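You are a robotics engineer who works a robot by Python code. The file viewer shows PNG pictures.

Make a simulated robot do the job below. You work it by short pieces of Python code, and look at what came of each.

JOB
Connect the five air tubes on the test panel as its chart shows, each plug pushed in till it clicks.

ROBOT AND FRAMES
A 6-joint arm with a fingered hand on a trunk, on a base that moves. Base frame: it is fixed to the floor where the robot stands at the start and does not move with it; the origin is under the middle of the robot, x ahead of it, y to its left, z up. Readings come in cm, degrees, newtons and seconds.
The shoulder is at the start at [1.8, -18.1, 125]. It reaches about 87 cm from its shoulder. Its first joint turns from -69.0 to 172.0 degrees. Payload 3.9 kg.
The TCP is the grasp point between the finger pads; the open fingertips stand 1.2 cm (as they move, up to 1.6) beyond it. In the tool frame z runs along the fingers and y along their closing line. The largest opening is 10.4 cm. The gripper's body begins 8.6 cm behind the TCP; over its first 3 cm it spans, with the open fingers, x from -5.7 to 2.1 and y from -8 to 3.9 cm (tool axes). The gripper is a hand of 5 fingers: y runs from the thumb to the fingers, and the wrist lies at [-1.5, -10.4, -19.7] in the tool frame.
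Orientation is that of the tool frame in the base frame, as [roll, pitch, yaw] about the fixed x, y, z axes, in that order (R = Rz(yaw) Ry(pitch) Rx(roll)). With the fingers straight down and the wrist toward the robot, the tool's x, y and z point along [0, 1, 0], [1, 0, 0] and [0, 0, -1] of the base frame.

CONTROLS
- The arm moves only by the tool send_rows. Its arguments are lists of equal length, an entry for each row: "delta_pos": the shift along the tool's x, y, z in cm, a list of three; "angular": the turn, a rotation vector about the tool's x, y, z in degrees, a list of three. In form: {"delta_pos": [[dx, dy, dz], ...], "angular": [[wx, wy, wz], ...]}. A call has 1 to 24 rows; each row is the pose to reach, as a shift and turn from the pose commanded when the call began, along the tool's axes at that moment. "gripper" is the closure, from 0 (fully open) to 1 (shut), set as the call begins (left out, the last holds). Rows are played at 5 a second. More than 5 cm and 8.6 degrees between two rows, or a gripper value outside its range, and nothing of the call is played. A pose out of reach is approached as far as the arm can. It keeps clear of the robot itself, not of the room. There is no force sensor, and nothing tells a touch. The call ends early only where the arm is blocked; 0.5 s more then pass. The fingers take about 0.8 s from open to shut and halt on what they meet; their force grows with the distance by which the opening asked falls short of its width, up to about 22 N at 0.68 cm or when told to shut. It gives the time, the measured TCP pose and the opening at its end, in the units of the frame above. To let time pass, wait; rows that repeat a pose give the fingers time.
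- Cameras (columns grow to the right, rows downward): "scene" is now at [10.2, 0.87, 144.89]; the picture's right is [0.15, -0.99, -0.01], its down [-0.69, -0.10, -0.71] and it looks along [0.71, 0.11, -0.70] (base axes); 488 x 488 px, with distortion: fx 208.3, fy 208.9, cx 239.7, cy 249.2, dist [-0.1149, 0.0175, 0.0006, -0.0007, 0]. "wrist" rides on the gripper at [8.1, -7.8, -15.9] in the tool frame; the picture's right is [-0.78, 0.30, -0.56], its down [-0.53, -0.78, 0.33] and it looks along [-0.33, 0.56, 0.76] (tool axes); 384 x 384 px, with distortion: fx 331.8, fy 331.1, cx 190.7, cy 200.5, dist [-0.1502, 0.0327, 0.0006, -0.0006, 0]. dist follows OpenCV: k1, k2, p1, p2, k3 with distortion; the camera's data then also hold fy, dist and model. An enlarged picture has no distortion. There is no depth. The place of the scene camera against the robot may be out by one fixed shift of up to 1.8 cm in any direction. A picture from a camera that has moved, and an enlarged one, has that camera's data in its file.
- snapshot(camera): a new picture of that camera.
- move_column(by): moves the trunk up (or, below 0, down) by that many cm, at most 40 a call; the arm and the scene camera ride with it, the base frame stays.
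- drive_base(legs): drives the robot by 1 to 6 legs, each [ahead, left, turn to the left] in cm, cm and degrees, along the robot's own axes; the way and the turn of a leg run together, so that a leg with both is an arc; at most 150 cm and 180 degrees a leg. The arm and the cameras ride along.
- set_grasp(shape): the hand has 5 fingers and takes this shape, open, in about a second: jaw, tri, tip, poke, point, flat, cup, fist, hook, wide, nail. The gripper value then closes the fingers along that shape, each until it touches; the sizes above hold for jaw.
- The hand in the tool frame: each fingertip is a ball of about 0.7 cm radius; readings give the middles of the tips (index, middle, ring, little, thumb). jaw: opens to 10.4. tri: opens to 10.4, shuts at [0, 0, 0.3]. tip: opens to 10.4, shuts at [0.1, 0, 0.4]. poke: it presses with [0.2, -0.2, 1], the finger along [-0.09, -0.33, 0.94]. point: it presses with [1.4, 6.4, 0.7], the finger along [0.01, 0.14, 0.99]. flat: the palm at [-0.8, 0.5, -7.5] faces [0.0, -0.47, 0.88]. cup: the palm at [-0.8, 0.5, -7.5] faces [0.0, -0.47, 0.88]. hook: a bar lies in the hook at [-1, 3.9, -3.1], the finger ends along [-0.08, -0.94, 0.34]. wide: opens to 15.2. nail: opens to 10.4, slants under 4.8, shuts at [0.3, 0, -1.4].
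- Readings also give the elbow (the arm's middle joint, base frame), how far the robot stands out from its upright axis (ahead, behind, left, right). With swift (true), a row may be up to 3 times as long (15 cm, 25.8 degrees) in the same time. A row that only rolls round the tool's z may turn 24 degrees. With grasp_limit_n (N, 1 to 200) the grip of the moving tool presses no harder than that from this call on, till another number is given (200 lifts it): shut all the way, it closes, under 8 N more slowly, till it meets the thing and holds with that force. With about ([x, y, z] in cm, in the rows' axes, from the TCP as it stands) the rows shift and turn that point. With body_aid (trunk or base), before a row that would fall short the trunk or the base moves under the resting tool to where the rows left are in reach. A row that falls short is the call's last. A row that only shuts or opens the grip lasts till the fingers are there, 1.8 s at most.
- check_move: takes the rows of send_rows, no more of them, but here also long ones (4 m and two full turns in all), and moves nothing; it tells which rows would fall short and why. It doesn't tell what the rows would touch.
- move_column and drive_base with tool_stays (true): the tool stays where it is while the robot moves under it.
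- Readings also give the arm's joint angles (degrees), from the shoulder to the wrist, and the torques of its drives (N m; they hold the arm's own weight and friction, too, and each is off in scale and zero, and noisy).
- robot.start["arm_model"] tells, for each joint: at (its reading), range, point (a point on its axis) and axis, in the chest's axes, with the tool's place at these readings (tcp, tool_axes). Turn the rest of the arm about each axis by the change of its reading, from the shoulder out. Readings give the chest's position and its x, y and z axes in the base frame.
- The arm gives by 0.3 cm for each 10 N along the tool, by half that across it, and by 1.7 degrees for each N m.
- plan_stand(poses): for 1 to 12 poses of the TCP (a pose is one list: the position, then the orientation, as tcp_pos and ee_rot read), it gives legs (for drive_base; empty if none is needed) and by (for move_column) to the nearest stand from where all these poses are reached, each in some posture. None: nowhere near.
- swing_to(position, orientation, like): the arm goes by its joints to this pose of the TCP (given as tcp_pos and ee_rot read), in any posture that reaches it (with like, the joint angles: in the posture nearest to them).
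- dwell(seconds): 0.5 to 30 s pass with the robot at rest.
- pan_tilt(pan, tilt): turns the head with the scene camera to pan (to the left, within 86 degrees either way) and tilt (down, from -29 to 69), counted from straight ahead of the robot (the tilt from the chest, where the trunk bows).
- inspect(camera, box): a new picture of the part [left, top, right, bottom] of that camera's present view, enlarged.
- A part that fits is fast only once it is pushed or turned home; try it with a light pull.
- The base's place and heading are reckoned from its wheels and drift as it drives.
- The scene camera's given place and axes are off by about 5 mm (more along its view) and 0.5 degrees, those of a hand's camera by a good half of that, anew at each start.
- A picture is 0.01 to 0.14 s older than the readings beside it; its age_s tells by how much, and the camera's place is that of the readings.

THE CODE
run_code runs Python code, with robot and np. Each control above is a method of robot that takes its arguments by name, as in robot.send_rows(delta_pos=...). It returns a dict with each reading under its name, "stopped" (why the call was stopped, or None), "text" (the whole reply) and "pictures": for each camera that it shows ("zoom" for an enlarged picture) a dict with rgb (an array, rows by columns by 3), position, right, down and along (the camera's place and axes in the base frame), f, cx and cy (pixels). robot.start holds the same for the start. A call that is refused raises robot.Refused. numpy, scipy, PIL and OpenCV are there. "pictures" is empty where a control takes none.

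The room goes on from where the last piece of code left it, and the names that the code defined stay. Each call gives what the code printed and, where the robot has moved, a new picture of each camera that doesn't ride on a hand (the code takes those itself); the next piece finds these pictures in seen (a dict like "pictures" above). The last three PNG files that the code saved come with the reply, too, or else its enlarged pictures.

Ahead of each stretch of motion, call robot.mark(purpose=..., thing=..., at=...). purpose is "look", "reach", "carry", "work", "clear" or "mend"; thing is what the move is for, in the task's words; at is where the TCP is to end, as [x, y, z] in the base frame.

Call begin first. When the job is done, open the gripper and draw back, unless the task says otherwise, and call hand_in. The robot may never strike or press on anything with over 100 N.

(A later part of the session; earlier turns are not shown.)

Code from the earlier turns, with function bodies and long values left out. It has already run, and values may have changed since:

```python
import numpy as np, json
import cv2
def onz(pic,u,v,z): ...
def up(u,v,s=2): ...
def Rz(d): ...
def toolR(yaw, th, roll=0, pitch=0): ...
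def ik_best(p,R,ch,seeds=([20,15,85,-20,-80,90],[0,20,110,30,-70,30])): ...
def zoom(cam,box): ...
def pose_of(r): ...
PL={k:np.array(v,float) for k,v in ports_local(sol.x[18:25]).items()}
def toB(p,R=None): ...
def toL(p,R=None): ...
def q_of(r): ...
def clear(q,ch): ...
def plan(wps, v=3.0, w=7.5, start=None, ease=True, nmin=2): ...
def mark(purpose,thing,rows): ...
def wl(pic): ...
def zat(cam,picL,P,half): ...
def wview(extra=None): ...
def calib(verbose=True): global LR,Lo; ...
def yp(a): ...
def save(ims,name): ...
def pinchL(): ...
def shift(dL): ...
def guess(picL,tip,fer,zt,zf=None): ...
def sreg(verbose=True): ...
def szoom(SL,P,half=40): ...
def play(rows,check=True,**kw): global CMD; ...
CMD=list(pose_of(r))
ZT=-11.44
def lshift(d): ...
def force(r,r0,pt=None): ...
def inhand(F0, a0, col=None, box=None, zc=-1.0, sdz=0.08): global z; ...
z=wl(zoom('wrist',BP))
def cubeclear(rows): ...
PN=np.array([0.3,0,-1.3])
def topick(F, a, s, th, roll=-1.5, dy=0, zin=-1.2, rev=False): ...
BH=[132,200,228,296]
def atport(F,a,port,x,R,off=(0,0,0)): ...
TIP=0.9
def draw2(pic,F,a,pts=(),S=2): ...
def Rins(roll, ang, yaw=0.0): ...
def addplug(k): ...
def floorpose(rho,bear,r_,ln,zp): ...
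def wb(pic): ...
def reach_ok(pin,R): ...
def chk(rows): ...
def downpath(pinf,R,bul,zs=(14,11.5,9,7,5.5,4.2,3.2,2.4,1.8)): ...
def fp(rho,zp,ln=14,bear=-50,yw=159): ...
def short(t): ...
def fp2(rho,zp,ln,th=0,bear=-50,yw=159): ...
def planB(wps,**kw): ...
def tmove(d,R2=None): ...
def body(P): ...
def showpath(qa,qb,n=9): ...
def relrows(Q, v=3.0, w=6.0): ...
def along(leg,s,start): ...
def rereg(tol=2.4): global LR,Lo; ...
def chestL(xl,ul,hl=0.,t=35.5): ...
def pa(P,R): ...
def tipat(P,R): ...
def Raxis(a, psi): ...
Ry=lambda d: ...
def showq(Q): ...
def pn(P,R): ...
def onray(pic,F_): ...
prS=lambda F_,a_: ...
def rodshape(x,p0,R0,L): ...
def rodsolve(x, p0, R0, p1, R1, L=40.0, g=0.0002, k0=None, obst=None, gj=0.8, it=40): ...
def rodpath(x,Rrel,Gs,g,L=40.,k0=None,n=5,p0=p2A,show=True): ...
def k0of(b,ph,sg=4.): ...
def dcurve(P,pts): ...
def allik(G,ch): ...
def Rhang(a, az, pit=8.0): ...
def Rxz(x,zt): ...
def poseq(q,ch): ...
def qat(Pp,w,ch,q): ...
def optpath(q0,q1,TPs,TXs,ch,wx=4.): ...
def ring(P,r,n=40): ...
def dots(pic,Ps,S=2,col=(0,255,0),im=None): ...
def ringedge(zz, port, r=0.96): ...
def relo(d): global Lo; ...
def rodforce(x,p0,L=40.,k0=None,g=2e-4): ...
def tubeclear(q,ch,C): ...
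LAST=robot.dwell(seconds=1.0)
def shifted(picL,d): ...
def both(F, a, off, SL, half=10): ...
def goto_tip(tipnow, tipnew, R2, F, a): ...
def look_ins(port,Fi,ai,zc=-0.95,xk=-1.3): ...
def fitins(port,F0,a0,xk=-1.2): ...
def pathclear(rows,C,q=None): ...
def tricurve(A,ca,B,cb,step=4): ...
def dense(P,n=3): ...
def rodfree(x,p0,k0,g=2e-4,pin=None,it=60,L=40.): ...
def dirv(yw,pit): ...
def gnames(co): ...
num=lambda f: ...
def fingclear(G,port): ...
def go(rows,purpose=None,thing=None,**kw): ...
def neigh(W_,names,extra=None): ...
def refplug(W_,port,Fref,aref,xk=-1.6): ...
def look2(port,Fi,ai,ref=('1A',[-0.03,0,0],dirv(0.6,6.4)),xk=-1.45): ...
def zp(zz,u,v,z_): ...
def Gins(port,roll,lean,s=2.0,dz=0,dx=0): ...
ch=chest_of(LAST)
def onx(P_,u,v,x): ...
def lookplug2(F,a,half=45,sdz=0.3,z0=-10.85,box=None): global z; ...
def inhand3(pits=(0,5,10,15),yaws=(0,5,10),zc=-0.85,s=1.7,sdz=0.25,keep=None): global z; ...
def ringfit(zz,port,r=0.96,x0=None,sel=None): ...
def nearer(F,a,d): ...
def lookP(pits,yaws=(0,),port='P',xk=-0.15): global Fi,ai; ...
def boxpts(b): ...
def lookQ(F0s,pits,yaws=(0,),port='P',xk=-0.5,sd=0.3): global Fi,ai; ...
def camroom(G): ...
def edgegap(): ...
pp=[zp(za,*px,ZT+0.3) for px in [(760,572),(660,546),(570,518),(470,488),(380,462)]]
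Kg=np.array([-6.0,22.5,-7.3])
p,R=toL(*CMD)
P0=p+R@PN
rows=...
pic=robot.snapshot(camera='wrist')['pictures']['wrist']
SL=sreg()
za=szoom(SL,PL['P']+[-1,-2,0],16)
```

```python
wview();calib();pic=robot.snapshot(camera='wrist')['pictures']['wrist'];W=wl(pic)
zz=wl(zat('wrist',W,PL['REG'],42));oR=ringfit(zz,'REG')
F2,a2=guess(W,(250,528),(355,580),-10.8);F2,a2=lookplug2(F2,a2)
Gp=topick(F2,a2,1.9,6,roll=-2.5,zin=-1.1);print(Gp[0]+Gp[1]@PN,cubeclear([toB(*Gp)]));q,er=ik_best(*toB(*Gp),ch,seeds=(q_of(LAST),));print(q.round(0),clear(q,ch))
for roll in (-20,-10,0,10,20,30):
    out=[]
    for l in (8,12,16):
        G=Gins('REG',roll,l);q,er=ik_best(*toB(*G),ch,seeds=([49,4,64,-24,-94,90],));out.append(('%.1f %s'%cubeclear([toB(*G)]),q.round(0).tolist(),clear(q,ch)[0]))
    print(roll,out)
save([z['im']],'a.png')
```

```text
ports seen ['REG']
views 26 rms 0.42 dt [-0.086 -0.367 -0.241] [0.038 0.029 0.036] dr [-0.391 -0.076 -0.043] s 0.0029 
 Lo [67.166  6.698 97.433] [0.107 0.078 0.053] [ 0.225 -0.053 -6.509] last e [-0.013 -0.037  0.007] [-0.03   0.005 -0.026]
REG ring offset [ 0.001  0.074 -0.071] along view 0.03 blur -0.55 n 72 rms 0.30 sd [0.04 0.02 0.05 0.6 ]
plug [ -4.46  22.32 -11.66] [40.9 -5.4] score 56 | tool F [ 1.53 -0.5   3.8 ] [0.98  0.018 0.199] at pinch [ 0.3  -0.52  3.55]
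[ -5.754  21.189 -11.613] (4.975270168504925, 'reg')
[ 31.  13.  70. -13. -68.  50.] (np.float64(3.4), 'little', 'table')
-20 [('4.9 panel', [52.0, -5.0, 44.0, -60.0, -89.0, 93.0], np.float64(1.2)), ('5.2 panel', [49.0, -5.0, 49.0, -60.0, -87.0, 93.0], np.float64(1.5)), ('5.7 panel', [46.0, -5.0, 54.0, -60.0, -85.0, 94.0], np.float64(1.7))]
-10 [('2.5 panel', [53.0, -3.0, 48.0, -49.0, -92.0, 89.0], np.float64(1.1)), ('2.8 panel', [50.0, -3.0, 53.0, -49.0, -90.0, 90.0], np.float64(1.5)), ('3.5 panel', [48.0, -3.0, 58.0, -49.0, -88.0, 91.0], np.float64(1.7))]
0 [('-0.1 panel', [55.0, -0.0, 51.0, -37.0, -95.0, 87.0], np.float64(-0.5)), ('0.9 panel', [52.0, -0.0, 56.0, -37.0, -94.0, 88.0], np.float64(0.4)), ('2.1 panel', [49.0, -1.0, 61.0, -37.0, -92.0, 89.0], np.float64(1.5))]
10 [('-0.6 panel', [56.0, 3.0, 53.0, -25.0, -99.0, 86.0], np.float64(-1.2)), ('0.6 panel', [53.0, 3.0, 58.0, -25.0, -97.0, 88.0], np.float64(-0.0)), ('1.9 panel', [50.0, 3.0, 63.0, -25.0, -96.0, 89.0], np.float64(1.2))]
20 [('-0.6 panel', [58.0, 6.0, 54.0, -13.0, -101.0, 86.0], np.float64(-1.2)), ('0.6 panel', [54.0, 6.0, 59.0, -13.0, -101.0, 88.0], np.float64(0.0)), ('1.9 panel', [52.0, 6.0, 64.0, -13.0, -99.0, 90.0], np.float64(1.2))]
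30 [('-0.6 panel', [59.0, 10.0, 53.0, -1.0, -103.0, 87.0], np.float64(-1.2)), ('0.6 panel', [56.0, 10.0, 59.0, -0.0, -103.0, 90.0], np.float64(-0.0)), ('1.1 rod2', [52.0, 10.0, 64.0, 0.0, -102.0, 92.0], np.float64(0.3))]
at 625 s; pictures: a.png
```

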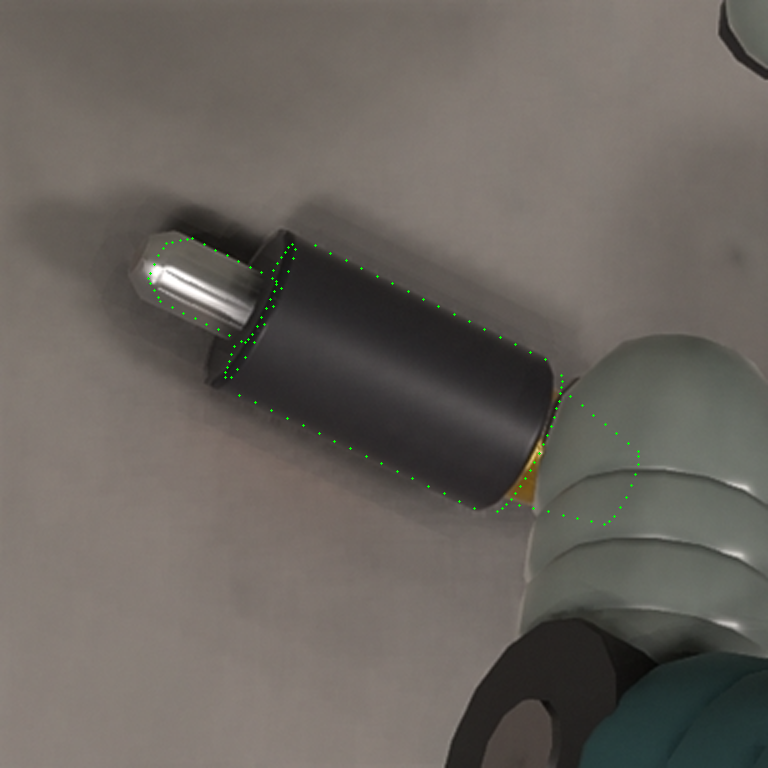

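```python
t_=onz(W,*up(249,528),-10.8);a2=dirv(41,0);F2,a2=lookplug2(t_-0.9*a2,a2,sdz=0.1);save([z['im']],'a.png')
Gp=topick(F2,a2,1.9,6,roll=-2.5,zin=-1.1);print(Gp[0]+Gp[1]@PN,cubeclear([toB(*Gp)]))
```

```text
plug [ -4.46  22.76 -10.94] [43.9  0.7] score 68 | tool F [ 1.91 -0.78  3.11] [ 0.995 -0.029  0.092] at pinch [ 0.3  -0.74  2.96]
[ -5.682  21.548 -11.102] (5.472305257940943, 'reg')
at 625 s; pictures: a.png
```

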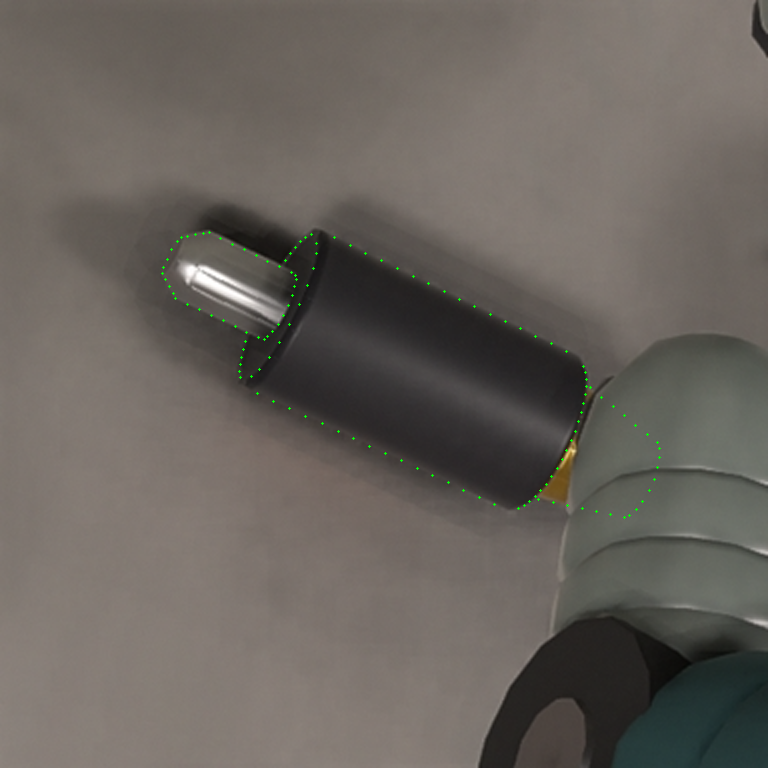

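```python
rows=plan([(Gp[0]+[0,0,1.5],Gp[1]),(Gp[0]+[0,0,0.15],Gp[1])],v=1.4,w=4);Tq0=LAST['joint torques'];go(rows,'reach','second plug of the black air tube')
F2,a2=lookplug2(F2,a2,box=BH);print(LAST['fingertips'],force(LAST,Tq0))
save([z['im']],'a.png')
```

```text
rows 4 clear (4.0, 'little', 'table') margin 36 err 0.01 maxdq 2 q2max 14 q [ 31.  13.  72. -11. -69.  46.] OK
t 627.0 pinch [ -5.86  21.52 -10.82] err [-0.18 -0.02  0.13] [ 0.1  0.  -0. ] gap 2.18 q [ 31.  13.  73. -11. -70.  46.] stopped None
plug [ -4.33  22.62 -11.04] [44.3  0.6] score 92 | tool F [ 2.22 -0.02 -0.83] [ 0.996 -0.007  0.092] at pinch [ 0.3  -0.   -1.01]
[[0.28, 1.84, -1.47], [-0.78, -0.39, -4.82], [-2.43, -0.65, -5.62], [-3.58, -0.92, -6.16], [0.34, -1.92, -1.45]] (array([ 1.6, -0.8, -3.7]), array([ 0.5,  0.4, -0.1,  0.1, -0.1, -0. ]))
at 627 s; pictures: scene, a.png
```

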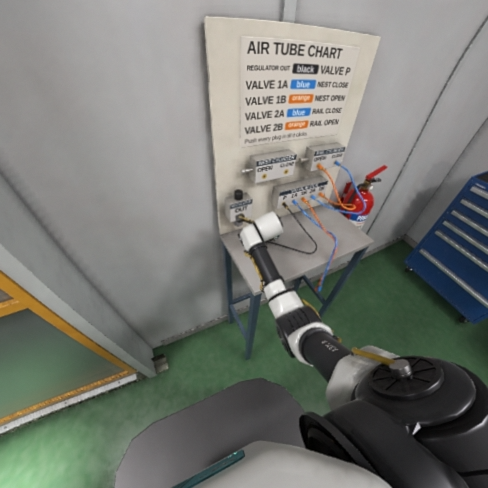

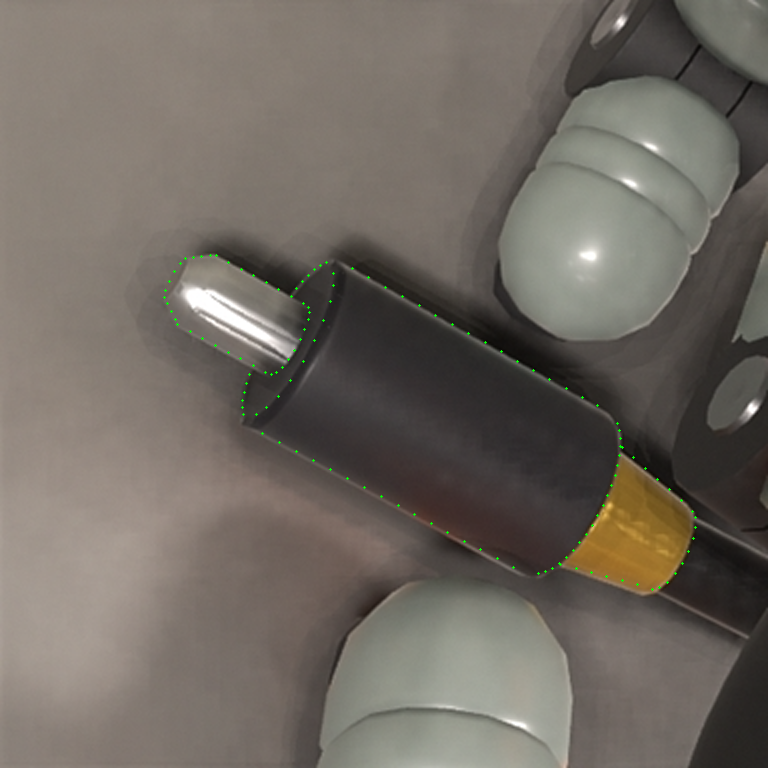

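```python
r=play([shift([0,0,0])]*3,check=False,gripper=1.0,grasp_limit_n=8)
rows=plan([lshift([-0.4,0.2,2.0])],v=0.8);mark('carry','second plug of the black air tube',rows);r=play(rows,check=False);print(r['fingertips'])
Fi,ai=inhand3(pits=(0,5),yaws=(0,),zc=-1.0,s=1.8);save([z['im']],'a.png')
```

```text
t 628.8 pinch [ -5.73  21.27 -10.88] err [-0.05 -0.27  0.07] [0.1 0.  0.1] gap 0.83 q [ 31.  13.  73. -11. -70.  46.] stopped None
t 629.9 pinch [-6.06 21.5  -9.12] err [ 0.02 -0.25 -0.17] [0.1 0.  0.1] gap 0.8 q [ 31.  13.  77. -11. -73.  45.] stopped None
[[0.36, 0.98, -1.39], [-0.75, -0.3, -5.86], [-2.42, -0.49, -6.58], [-3.71, -0.62, -7.03], [0.3, -1.29, -1.59]]
hand F [ 2.23 -0.14 -0.8 ] [-2.6  5.1] score 75 at pinch [ 0.49 -0.06 -0.95] | tip by cam [-4.19 23.49 -9.2 ] by cmd [-4.13 23.86 -9.25] [46.5  0.7]
at 630 s; pictures: scene, a.png
```

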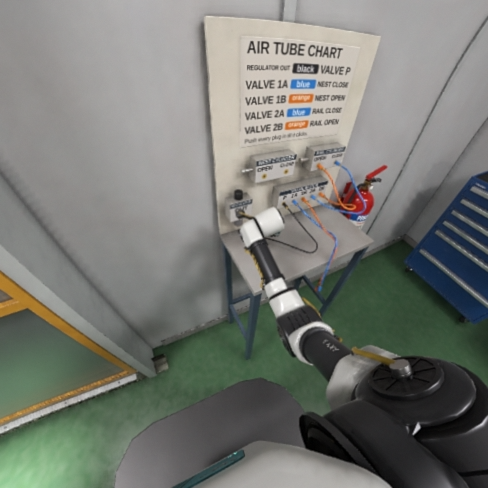

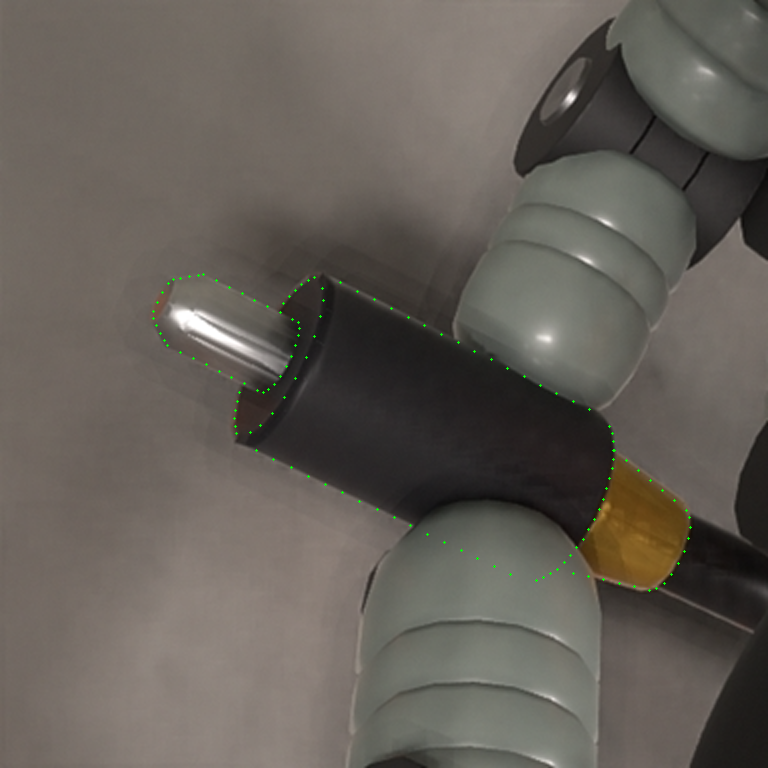

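```python
R2=Rins(-10,12);G2=atport(Fi,ai,'REG',-2.6,R2,off=(0,0.1,0))
rows=plan([pn([-7.6,24.2,-5.5],Rz(30)@Rins(-6,14)),pn([-7.4,27.2,-1.9],Rz(11)@Rins(-9,14)),G2],v=1.5,w=4.5);print(cubeclear(rows));go(rows,'carry','second plug of the black air tube',grasp_limit_n=9.5);print(LAST['fingertips'])
T0q=LAST['joint torques']
Fi,ai=inhand3(pits=(-12,-5,2),yaws=(-12,-6,0),zc=-1.0,s=1.8);i1=z['im']
pic=robot.snapshot(camera='wrist')['pictures']['wrist'];W=wl(pic);zz=wl(zat('wrist',W,PL['REG'],24));oR=ringfit(zz,'REG')
save([i1,cv2.resize(pic['rgb'],None,fx=2,fy=2,interpolation=cv2.INTER_CUBIC)],'a.png')
```

```text
(5.100325352433778, 'panel')
rows 12 clear (4.8, 'cam', 'panel') margin 20 err 0.01 maxdq 6 q2max 13 q [ 44.  -3.  66. -50. -94.  86.] OK
t 632.7 pinch [-5.6  28.29 -0.03] err [-0.12 -0.1  -0.05] [-0.1  0.3  0.1] gap 0.6 q [ 43.  -4.  66. -50. -94.  85.] stopped None
[[0.3, 0.97, -1.35], [-0.75, -0.3, -5.86], [-2.42, -0.49, -6.58], [-3.71, -0.62, -7.03], [0.19, -1.34, -1.59]]
hand F [ 2.27 -0.33 -0.95] [-5.9 -1.2] score 87 at pinch [ 0.4  -0.13 -0.91] | tip by cam [-2.82 28.63  0.3 ] by cmd [-2.61 28.85  0.21] [ 8.4 11.5]
REG ring offset [-0.012  0.41   0.486] along view -0.63 blur -0.62 n 57 rms 0.42 sd [0.03 0.45 0.65 0.41]
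at 638 s; pictures: scene, a.png
```

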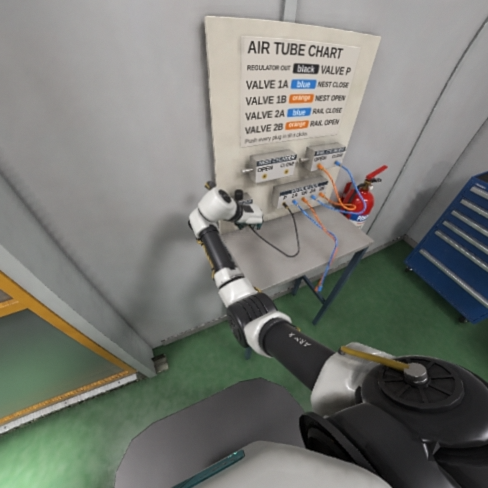

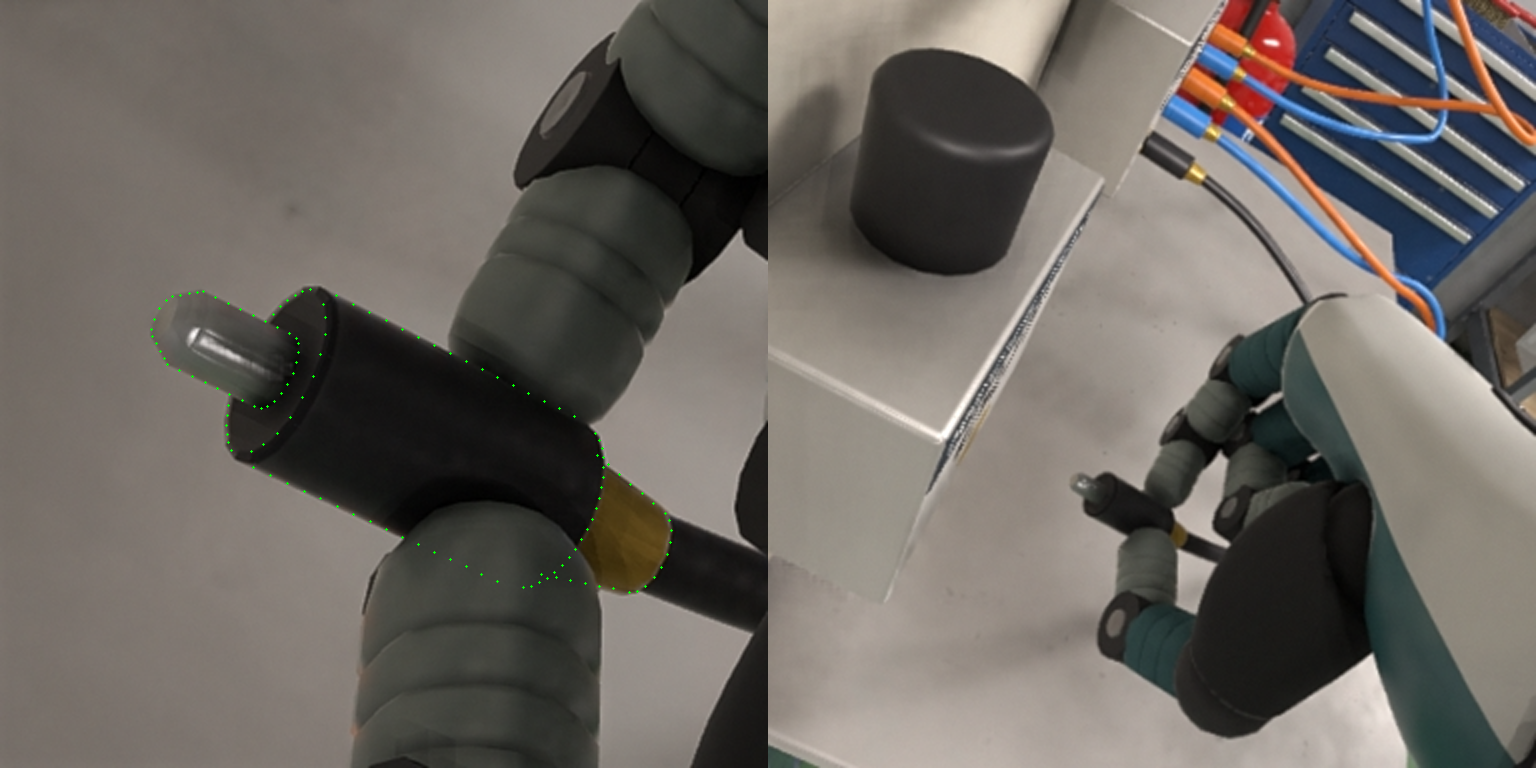

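```python
Fi,ai=inhand3(pits=(-5,0),yaws=(-6,),zc=-1.0,s=1.8)
W=wl(robot.snapshot(camera='wrist')['pictures']['wrist']);zz=wl(zat('wrist',W,PL['REG'],28));print(W['position'])
SL=sreg();za=szoom(SL,PL['REG']+[-2,0,0],14)
save([dots(zz,ring(PL['REG'],0.96)),dots(za,ring(PL['REG'],0.96))],'a.png')
```

```text
hand F [ 2.45 -0.66 -1.48] [-8.4 -5.5] score 27 at pinch [ 0.4  -0.36 -1.28] | tip by cam [-2.76 29.12  0.82] by cmd [-2.57 29.32  0.76] [11.8 15.2]
[-0.648 38.635 14.583]
scene reg ['NC', 'NO'] [0.01 0.01 0.11] [0.2  0.04 0.18] rms 0.69
at 642 s; pictures: a.png
```

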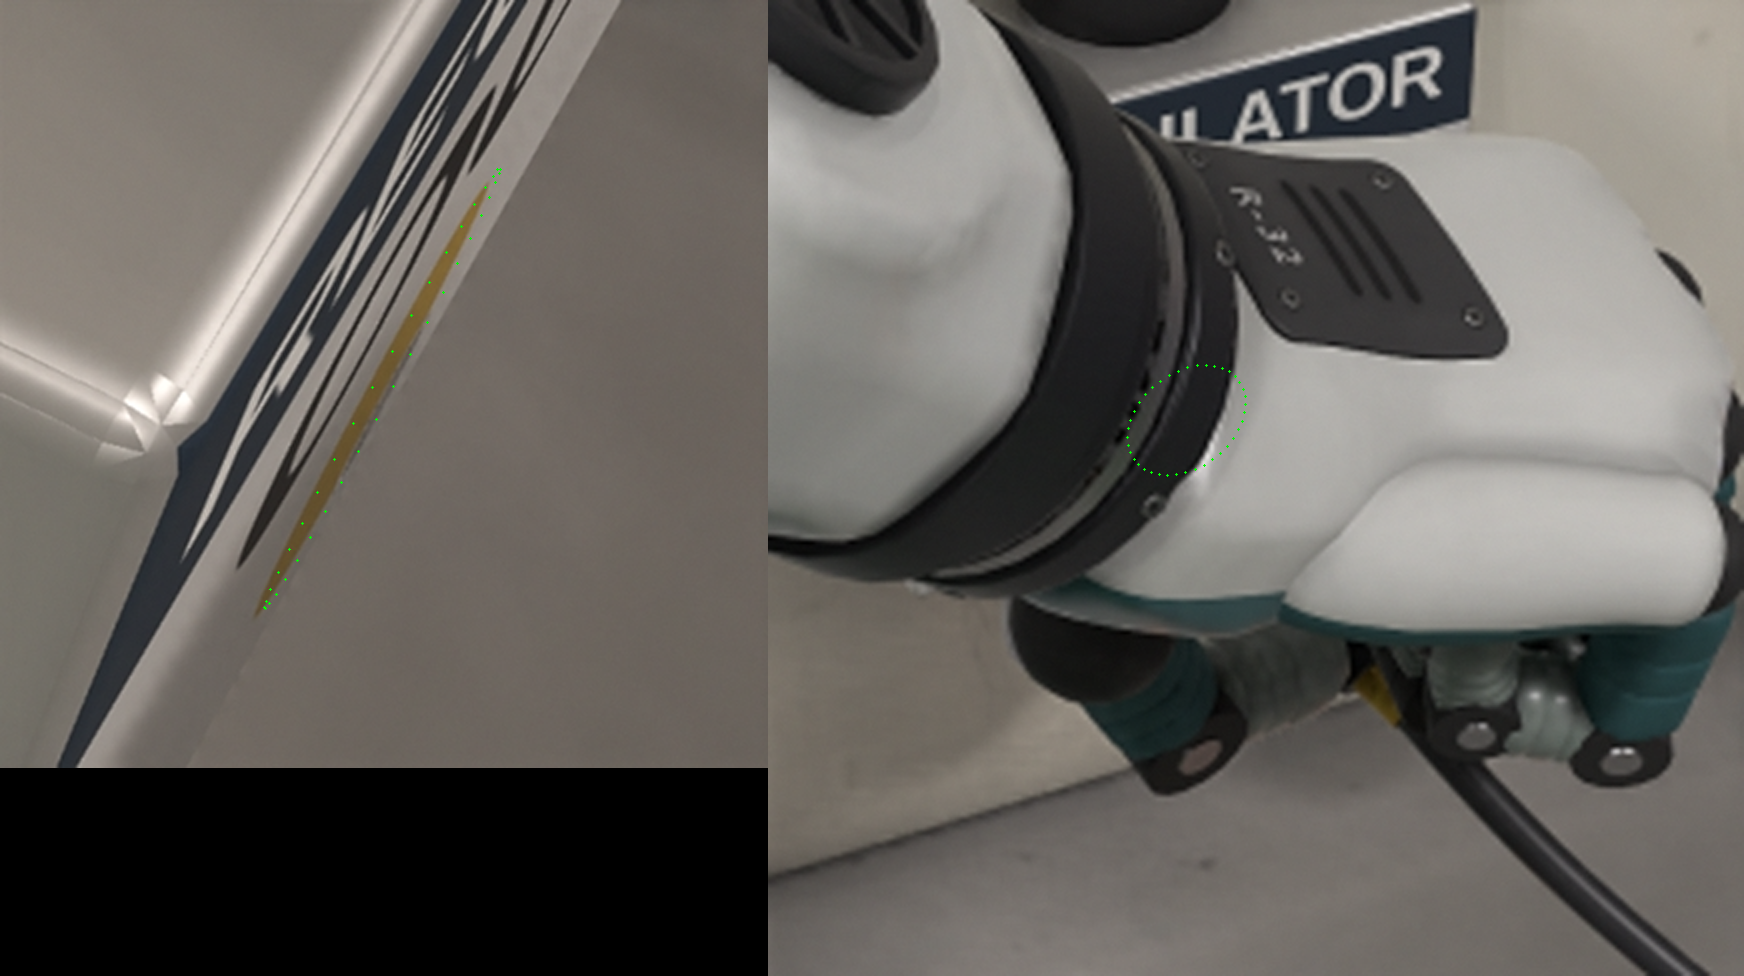

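```python
Fi,ai=inhand3(pits=(-16,-10,-4),yaws=(-12,-6),zc=-0.95,s=1.9);save([z['im']],'a.png')
```

```text
hand F [ 2.54 -0.67 -1.46] [-12.  -17.5] score 56 at pinch [ 0.4  -0.22 -0.77] | tip by cam [-2.75 29.21  0.97] by cmd [-2.56 29.41  0.91] [18.4 26. ]
at 642 s; pictures: a.png
```

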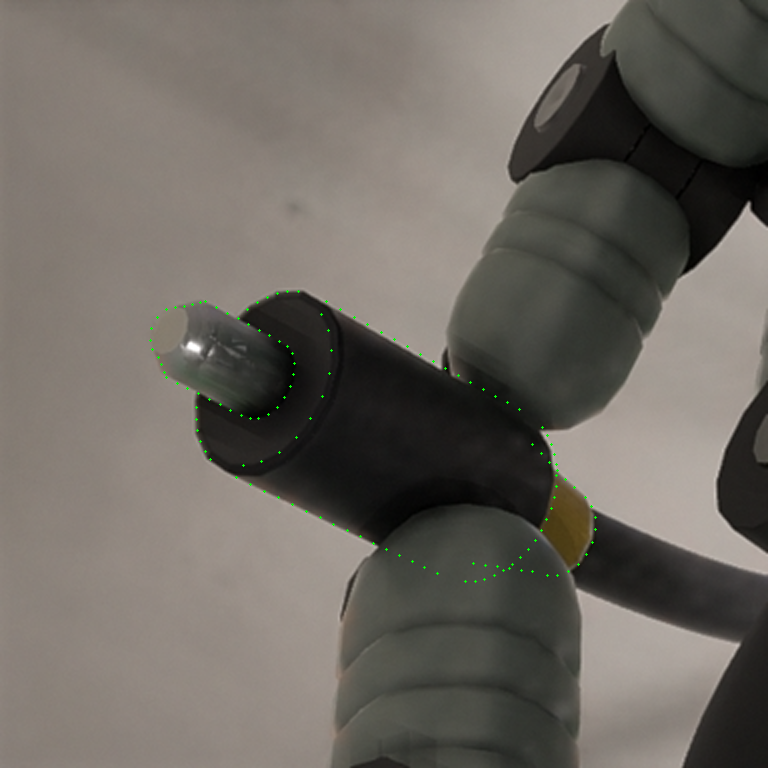

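```python
Fi,ai=inhand3(pits=(-21,-17),yaws=(-14,-10),zc=-0.85,s=2.25,sdz=0.15);i1=z['im'];pt,Rt=inhand.pose
SL=sreg();Fw,aw=pt+Rt@Fi,Rt@ai;zs=szoom(SL,Fw-2*aw,9)
Fc,ac=nearer(Fi,ai,0.15)
save([i1,draw2(zs,pt+Rt@Fc,aw)],'a.png');print(robot.snapshot(camera='wrist')['text'][:80],LAST['fingertips'])
```

```text
hand F [ 2.49 -0.62 -1.34] [-11.7 -17.5] score 71 at pinch [ 0.41 -0.19 -0.67] | tip by cam [-2.77 29.13  0.86] by cmd [-2.58 29.33  0.8 ] [18.  26.2]
scene reg ['NC', 'NO'] [0.01 0.01 0.11] [0.2  0.04 0.17] rms 0.69
taken [[0.3, 0.97, -1.35], [-0.75, -0.3, -5.86], [-2.42, -0.49, -6.58], [-3.71, -0.62, -7.03], [0.19, -1.34, -1.59]]
at 642 s; pictures: a.png
```

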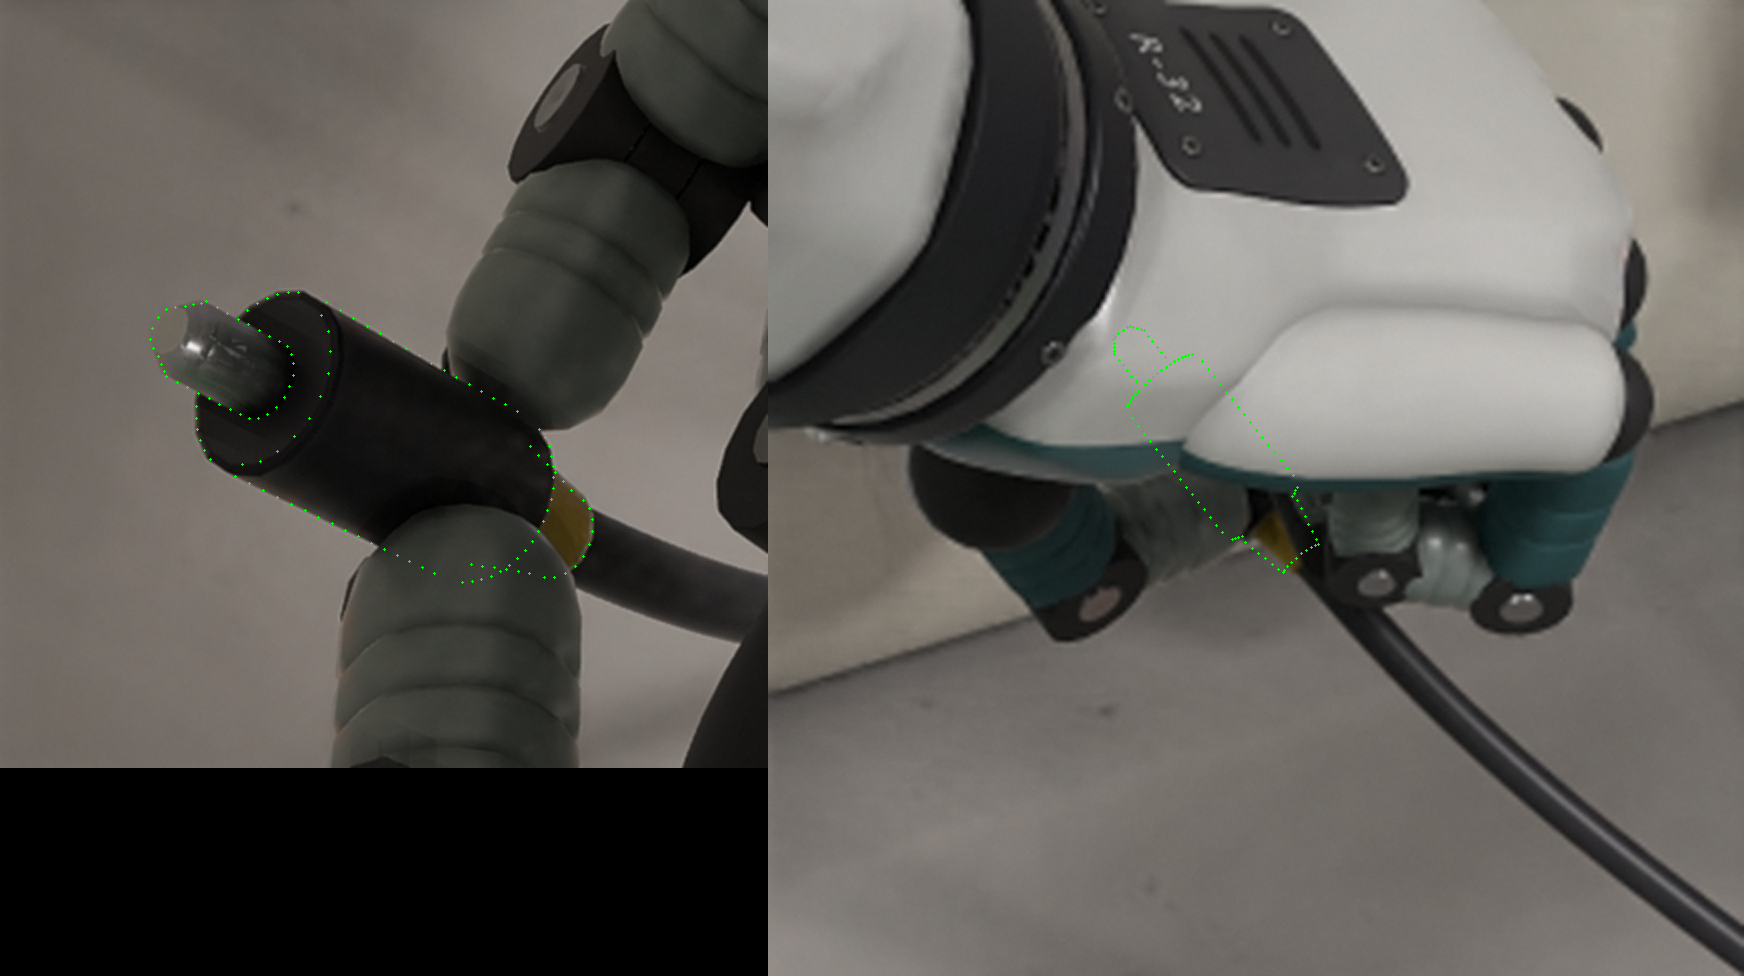

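```python
rows=plan([pn([-7.2,26.6,-2.2],Rz(12)@Rins(-9,12)),pn([-7.2,23.8,-6.5],Rz(28)@Rins(-5,8)),pn([-6.2,21.8,-9.6],toolR(38,4,-2.5)),pn([-6.1,21.7,-10.6],toolR(40,4,-2.5))],v=1.8,w=5.5);print(cubeclear(rows))
go(rows,'mend','second plug of the black air tube');print(LAST['fingertips'])
play([shift([0,0,0])]*2,check=False,gripper=0.8)
zr=zoom('wrist',BH);save([cv2.resize(zr['rgb'],None,fx=2,fy=2,interpolation=cv2.INTER_CUBIC)],'a.png')
```

```text
(4.496982643738706, 'reg')
rows 9 clear (4.1, 'cam', 'reg') margin 20 err 0.01 maxdq 6 q2max 12 q [ 32.  12.  72. -16. -72.  49.] OK
t 643.9 pinch [ -6.34  21.62 -10.63] err [-0.24 -0.08 -0.03] [ 0.1 -0.1  0.2] gap 0.7 q [ 32.  12.  72. -16. -73.  49.] stopped None
[[0.44, 0.89, -1.43], [-0.81, -0.21, -5.71], [-2.45, -0.48, -6.41], [-3.74, -0.77, -6.88], [0.24, -1.32, -1.5]]
t 645.5 pinch [ -6.16  21.55 -10.83] err [-0.06 -0.15 -0.23] [0.1 0.1 0.1] gap 2.14 q [ 32.  12.  72. -16. -73.  49.] stopped None
at 645 s; pictures: scene, a.png
```

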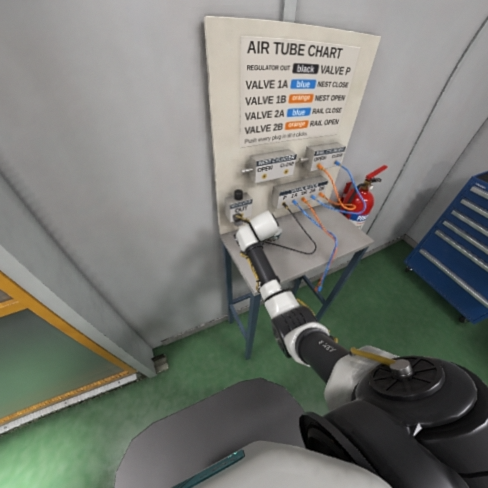

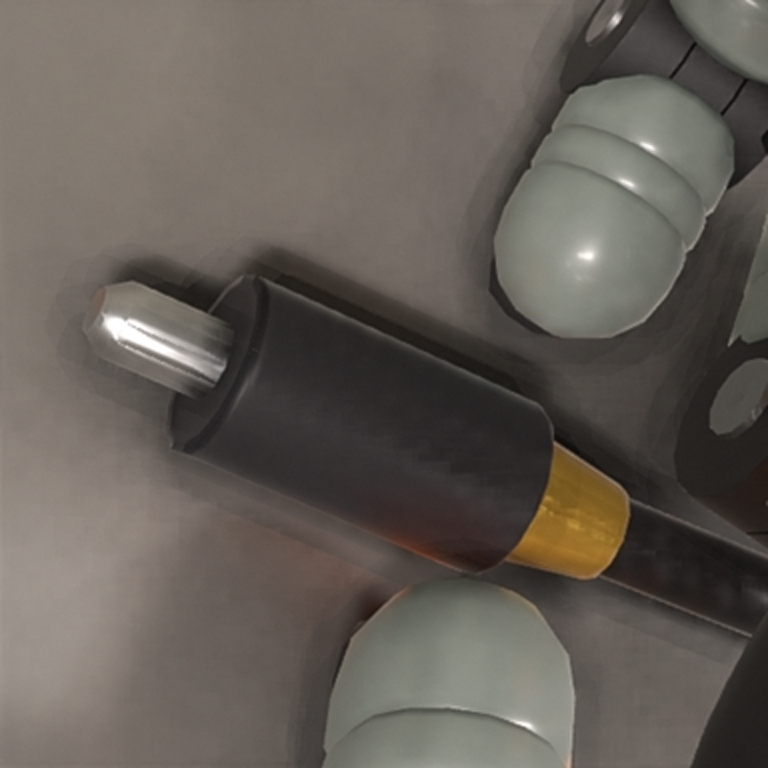

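```python
p,R=toL(*pose_of(LAST));F2,a2=lookplug2(p+R@np.array([2.7,-0.25,-0.85]),dirv(45,0),box=BH)
Gp=topick(F2,a2,1.6,6,roll=-2.5,zin=-1.08);print(Gp[0]+Gp[1]@PN-pinchL()[0]);Tq0=LAST['joint torques']
rows=plan([(0.5*(Gp[0]+toL(*CMD)[0])+[0,0,0.12],Gp[1]),Gp],v=0.6,w=3);mark('mend','second plug of the black air tube',rows);play(rows,check=False)
F2,a2=lookplug2(F2,a2,box=BH);print(LAST['fingertips'],force(LAST,Tq0));save([z['im']],'a.png')
```

```text
plug [ -4.74  23.3  -11.02] [46.5  0.9] score 97 | tool F [ 2.68 -0.44 -0.82] [ 0.992 -0.113  0.049] at pinch [ 0.3  -0.16 -0.94]
[0.541 0.817 0.092]
t 647.0 pinch [ -5.68  22.29 -10.9 ] err [-0.06 -0.07 -0.17] [0.2 0.  0.3] gap 2.14 q [ 30.  13.  74. -10. -70.  44.] stopped None
plug [ -4.67  23.38 -10.98] [46.6  0.9] score 91 | tool F [ 1.8  -0.12 -0.89] [0.996 0.002 0.089] at pinch [ 0.3  -0.12 -1.03]
[[0.31, 1.77, -1.33], [-0.88, -0.43, -4.8], [-2.53, -0.78, -5.54], [-3.65, -0.87, -6.22], [0.18, -1.79, -1.47]] (array([ 3.2, -1.2, -2.9]), array([ 0.2,  0.5,  0. ,  0.2, -0.1,  0. ]))
at 647 s; pictures: scene, a.png
```

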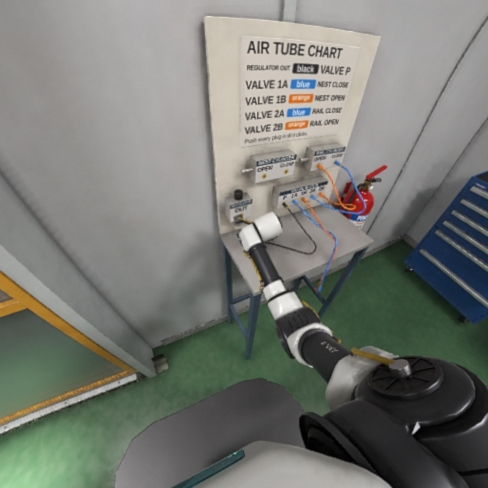

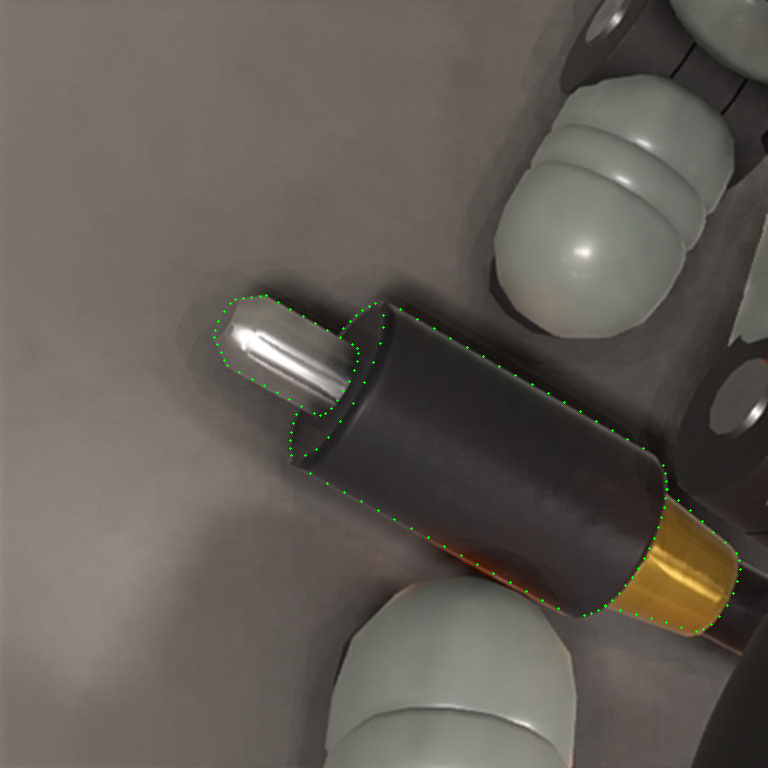

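```python
r=play([shift([0,0,0])]*3,check=False,gripper=1.0,grasp_limit_n=13);print(r['fingertips'])
Fi,ai=np.array([1.85,-0.15,-0.85]),dirv(0,4)
R2=Rz(17)@Rins(-8,28);G2=atport(Fi,ai,'REG',-1.5,R2,off=(0,0.1,0))
rows=plan([lshift([-0.3,0.2,1.5]),pn([-6.3,24.6,-6.0],Rz(36)@Rins(-5,18)),pn([-5.4,26.8,-2.6],Rz(23)@Rins(-7,26)),G2],v=1.6,w=4.5);print(cubeclear(rows));go(rows,'carry','second plug of the black air tube');print(LAST['fingertips'])
T0q=LAST['joint torques']
pic=robot.snapshot(camera='wrist')['pictures']['wrist'];W=wl(pic);zz=wl(zat('wrist',W,PL['REG'],26))
Fi,ai=inhand3(pits=(-3,4),yaws=(-4,0),zc=-0.95,s=1.45);i1=z['im'];oR=ringfit(zz,'REG')
save([i1,dots(zz,ring(PL['REG']+oR,0.96))],'a.png')
```

```text
t 648.8 pinch [ -5.73  22.21 -10.91] err [-0.11 -0.15 -0.18] [0.2 0.  0.2] gap 0.7 q [ 30.  13.  74. -10. -70.  44.] stopped None
[[0.33, 1.03, -1.41], [-0.91, -0.3, -5.56], [-2.51, -0.71, -6.29], [-3.51, -0.69, -6.85], [0.27, -1.16, -1.6]]
(6.155257325783066, 'reg')
rows 11 clear (3.0, 'pip', 'reg') margin 25 err 0.02 maxdq 5 q2max 13 q [ 32.   2.  84. -33. -75.  78.] OK
t 651.5 pinch [-3.83 27.43 -0.69] err [-0.11 -0.21 -0.03] [-0.1  0.1  0.3] gap 0.68 q [ 32.   2.  84. -33. -75.  78.] stopped None
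[[0.33, 1.03, -1.41], [-0.81, -0.27, -5.84], [-2.47, -0.41, -6.59], [-3.64, -0.59, -6.99], [0.19, -1.21, -1.58]]
hand F [ 1.86 -0.21 -0.9 ] [-4.6  3.6] score 94 at pinch [ 0.42 -0.1  -0.99] | tip by cam [-1.78 28.45  0.04] by cmd [-1.56 28.71  0.04] [25.9 23.2]
REG ring offset [ 0.078 -0.092 -0.228] along view 0.26 blur -0.25 n 72 rms 0.18 sd [0.03 0.04 0.07 0.33]
at 653 s; pictures: scene, a.png
```

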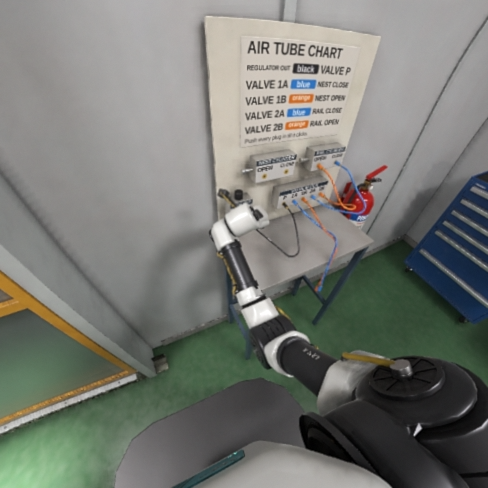

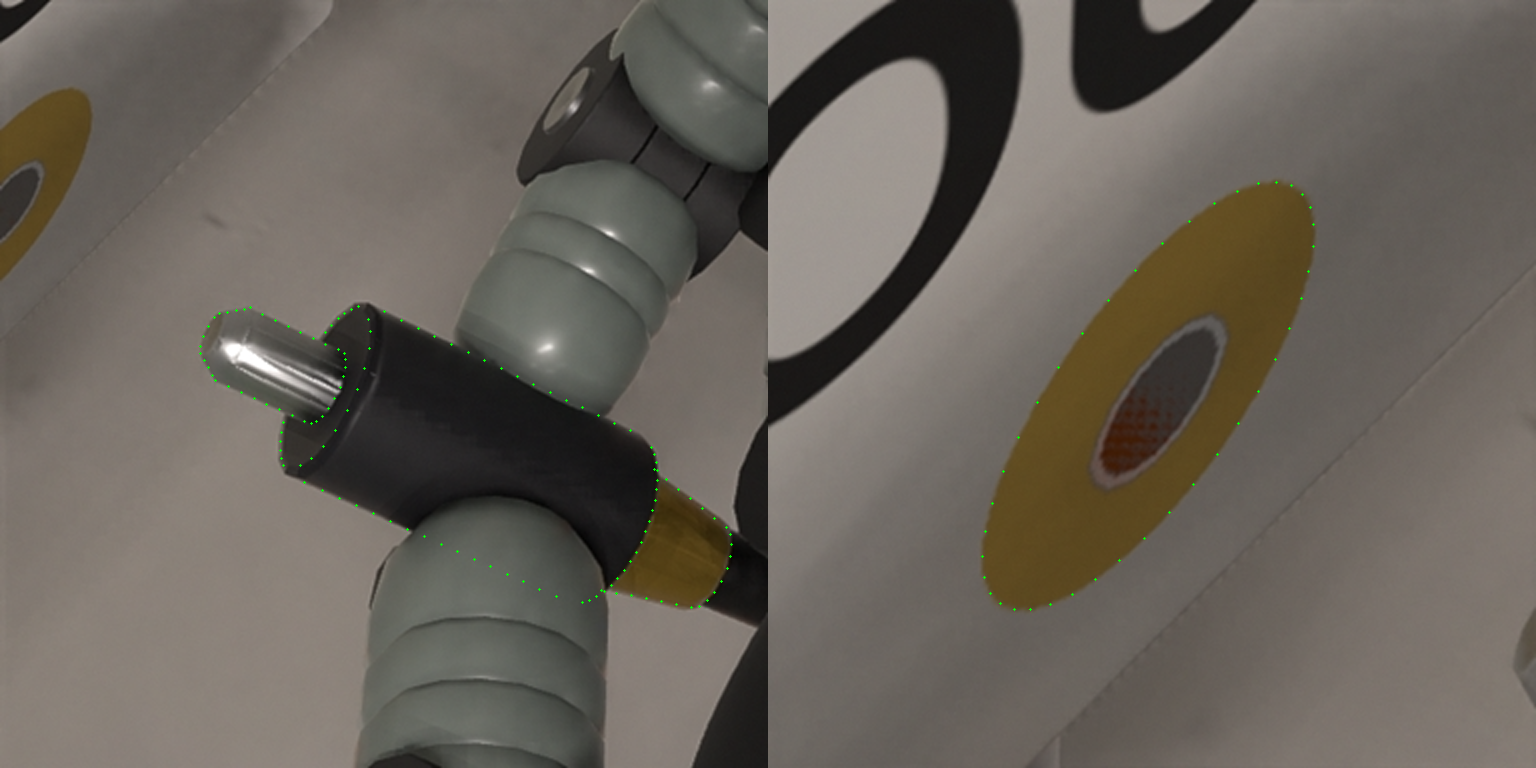

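```python
Fi,ai=inhand3(pits=(3,),yaws=(-4.6,),zc=-0.97,s=1.45);Fc,ac=nearer(Fi,ai,0.08);pt,Rt=inhand.pose;tipnow=pt+Rt@(Fc+TIP*ac)-oR;print(tipnow-PL['REG'])
R2=Rz(10)@Rins(-9,22);G=goto_tip(tipnow,PL['REG']+[-0.4,0.02,0.04],R2,Fc,ac)
rows=plan([G],v=0.8,w=3);mark('carry','second black plug to REGULATOR OUT',rows);play(rows,check=False);T0q=LAST['joint torques']
def lookR(pits,yaws,port='REG',s=1.45,zc=-0.97,xk=-0.1,bias=0.08,ringok=True):
    global Fi,ai,Fc,ac,tipnow,oR
    W=wl(robot.snapshot(camera='wrist')['pictures']['wrist']);zz=wl(zat('wrist',W,PL[port]+[-0.3,0,0],26))
    Fi,ai=inhand3(pits=pits,yaws=yaws,zc=zc,s=s,keep=lambda k,P_,u:P_[0]<xk);i1=z['im']
    if ringok: oR=ringfit(zz,port,x0=oR)
    Fc,ac=nearer(Fi,ai,bias);pt,Rt=inhand.pose;tipnow=pt+Rt@(Fc+TIP*ac)-oR;print('tip rel',(tipnow-PL[port]).round(2),'force',force(LAST,T0q)[0],LAST['fingertips'][0],LAST['fingertips'][4])
    save([i1,dots(zz,ring(PL[port]+oR,0.96))],'a.png')
lookR((2,),(-5.5,))
```

```text
hand F [ 1.96 -0.1  -0.86] [-0.3  2. ] score 95 at pinch [ 0.42 -0.1  -0.91] | tip by cam [-1.64 28.3   0.08] by cmd [-1.41 28.57  0.1 ] [21.6 25.5]
[-1.735 -0.043  0.376]
t 658.7 pinch [-2.67 27.9  -0.96] err [-0.1  -0.11 -0.22] [-0.1  0.2  0.2] gap 0.67 q [ 38.  -1.  72. -43. -80.  83.] stopped None
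hand F [ 1.91 -0.17 -0.79] [-3.1  2.4] score 89 at pinch [ 0.48 -0.1  -0.86] | tip by cam [-0.32 28.42 -0.42] by cmd [-0.13 28.73 -0.34] [16.5 18.5]
REG ring offset [ 0.042 -0.156 -0.349] along view 0.38 blur 0.07 n 72 rms 0.08 sd [0.01 0.04 0.06 0.19]
tip rel [-0.37  0.14 -0.01] force [0. 0. 0.] [0.32, 0.97, -1.3] [0.32, -1.18, -1.58]
at 660 s; pictures: scene, a.png
```

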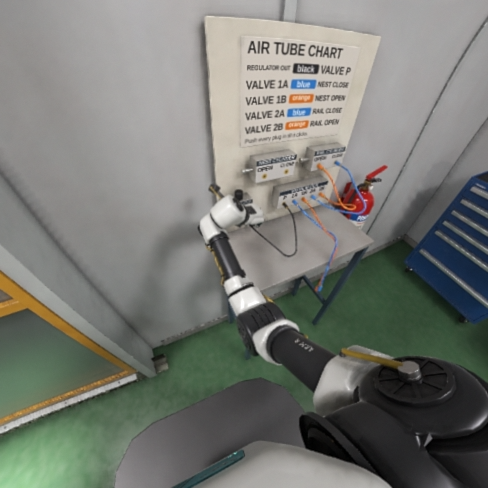

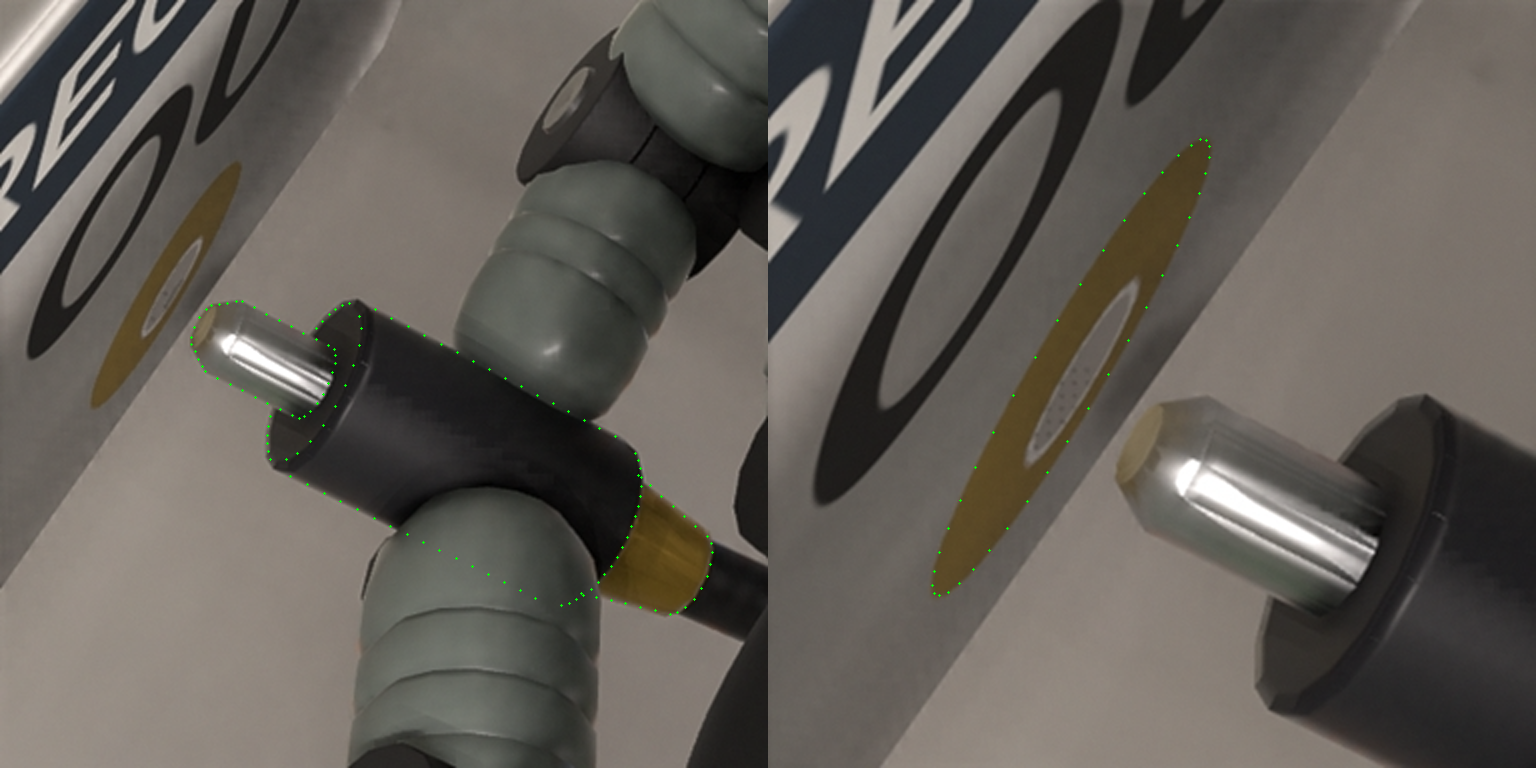

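```python
rows=[shift([0.2,-0.08,0.07]),shift([0.42,-0.09,0.08]),shift([0.6,-0.09,0.08]),shift([0.6,-0.09,0.08])];mark('work','second black plug into REGULATOR OUT',rows);play(rows,check=False)
lookR((2,),(-3,),xk=-0.2)
```

```text
t 661.0 pinch [-2.1  27.67 -0.75] err [-0.13 -0.25 -0.09] [-0.1  0.2  0.2] gap 0.66 q [ 40.  -1.  71. -42. -79.  83.] stopped None
hand F [ 1.87 -0.2  -0.89] [-4.6 -0.8] score 70 at pinch [ 0.43 -0.08 -0.87] | tip by cam [ 0.16 28.35 -0.26] by cmd [ 0.37 28.69 -0.15] [18.7 21.3]
REG ring offset [ 0.096 -0.207 -0.386] along view 0.44 blur 0.14 n 65 rms 0.12 sd [0.01 0.04 0.06 0.19]
tip rel [0.06 0.13 0.19] force [3.2 0.4 0.2] [0.32, 0.97, -1.3] [0.21, -1.18, -1.54]
at 661 s; pictures: scene, a.png
```

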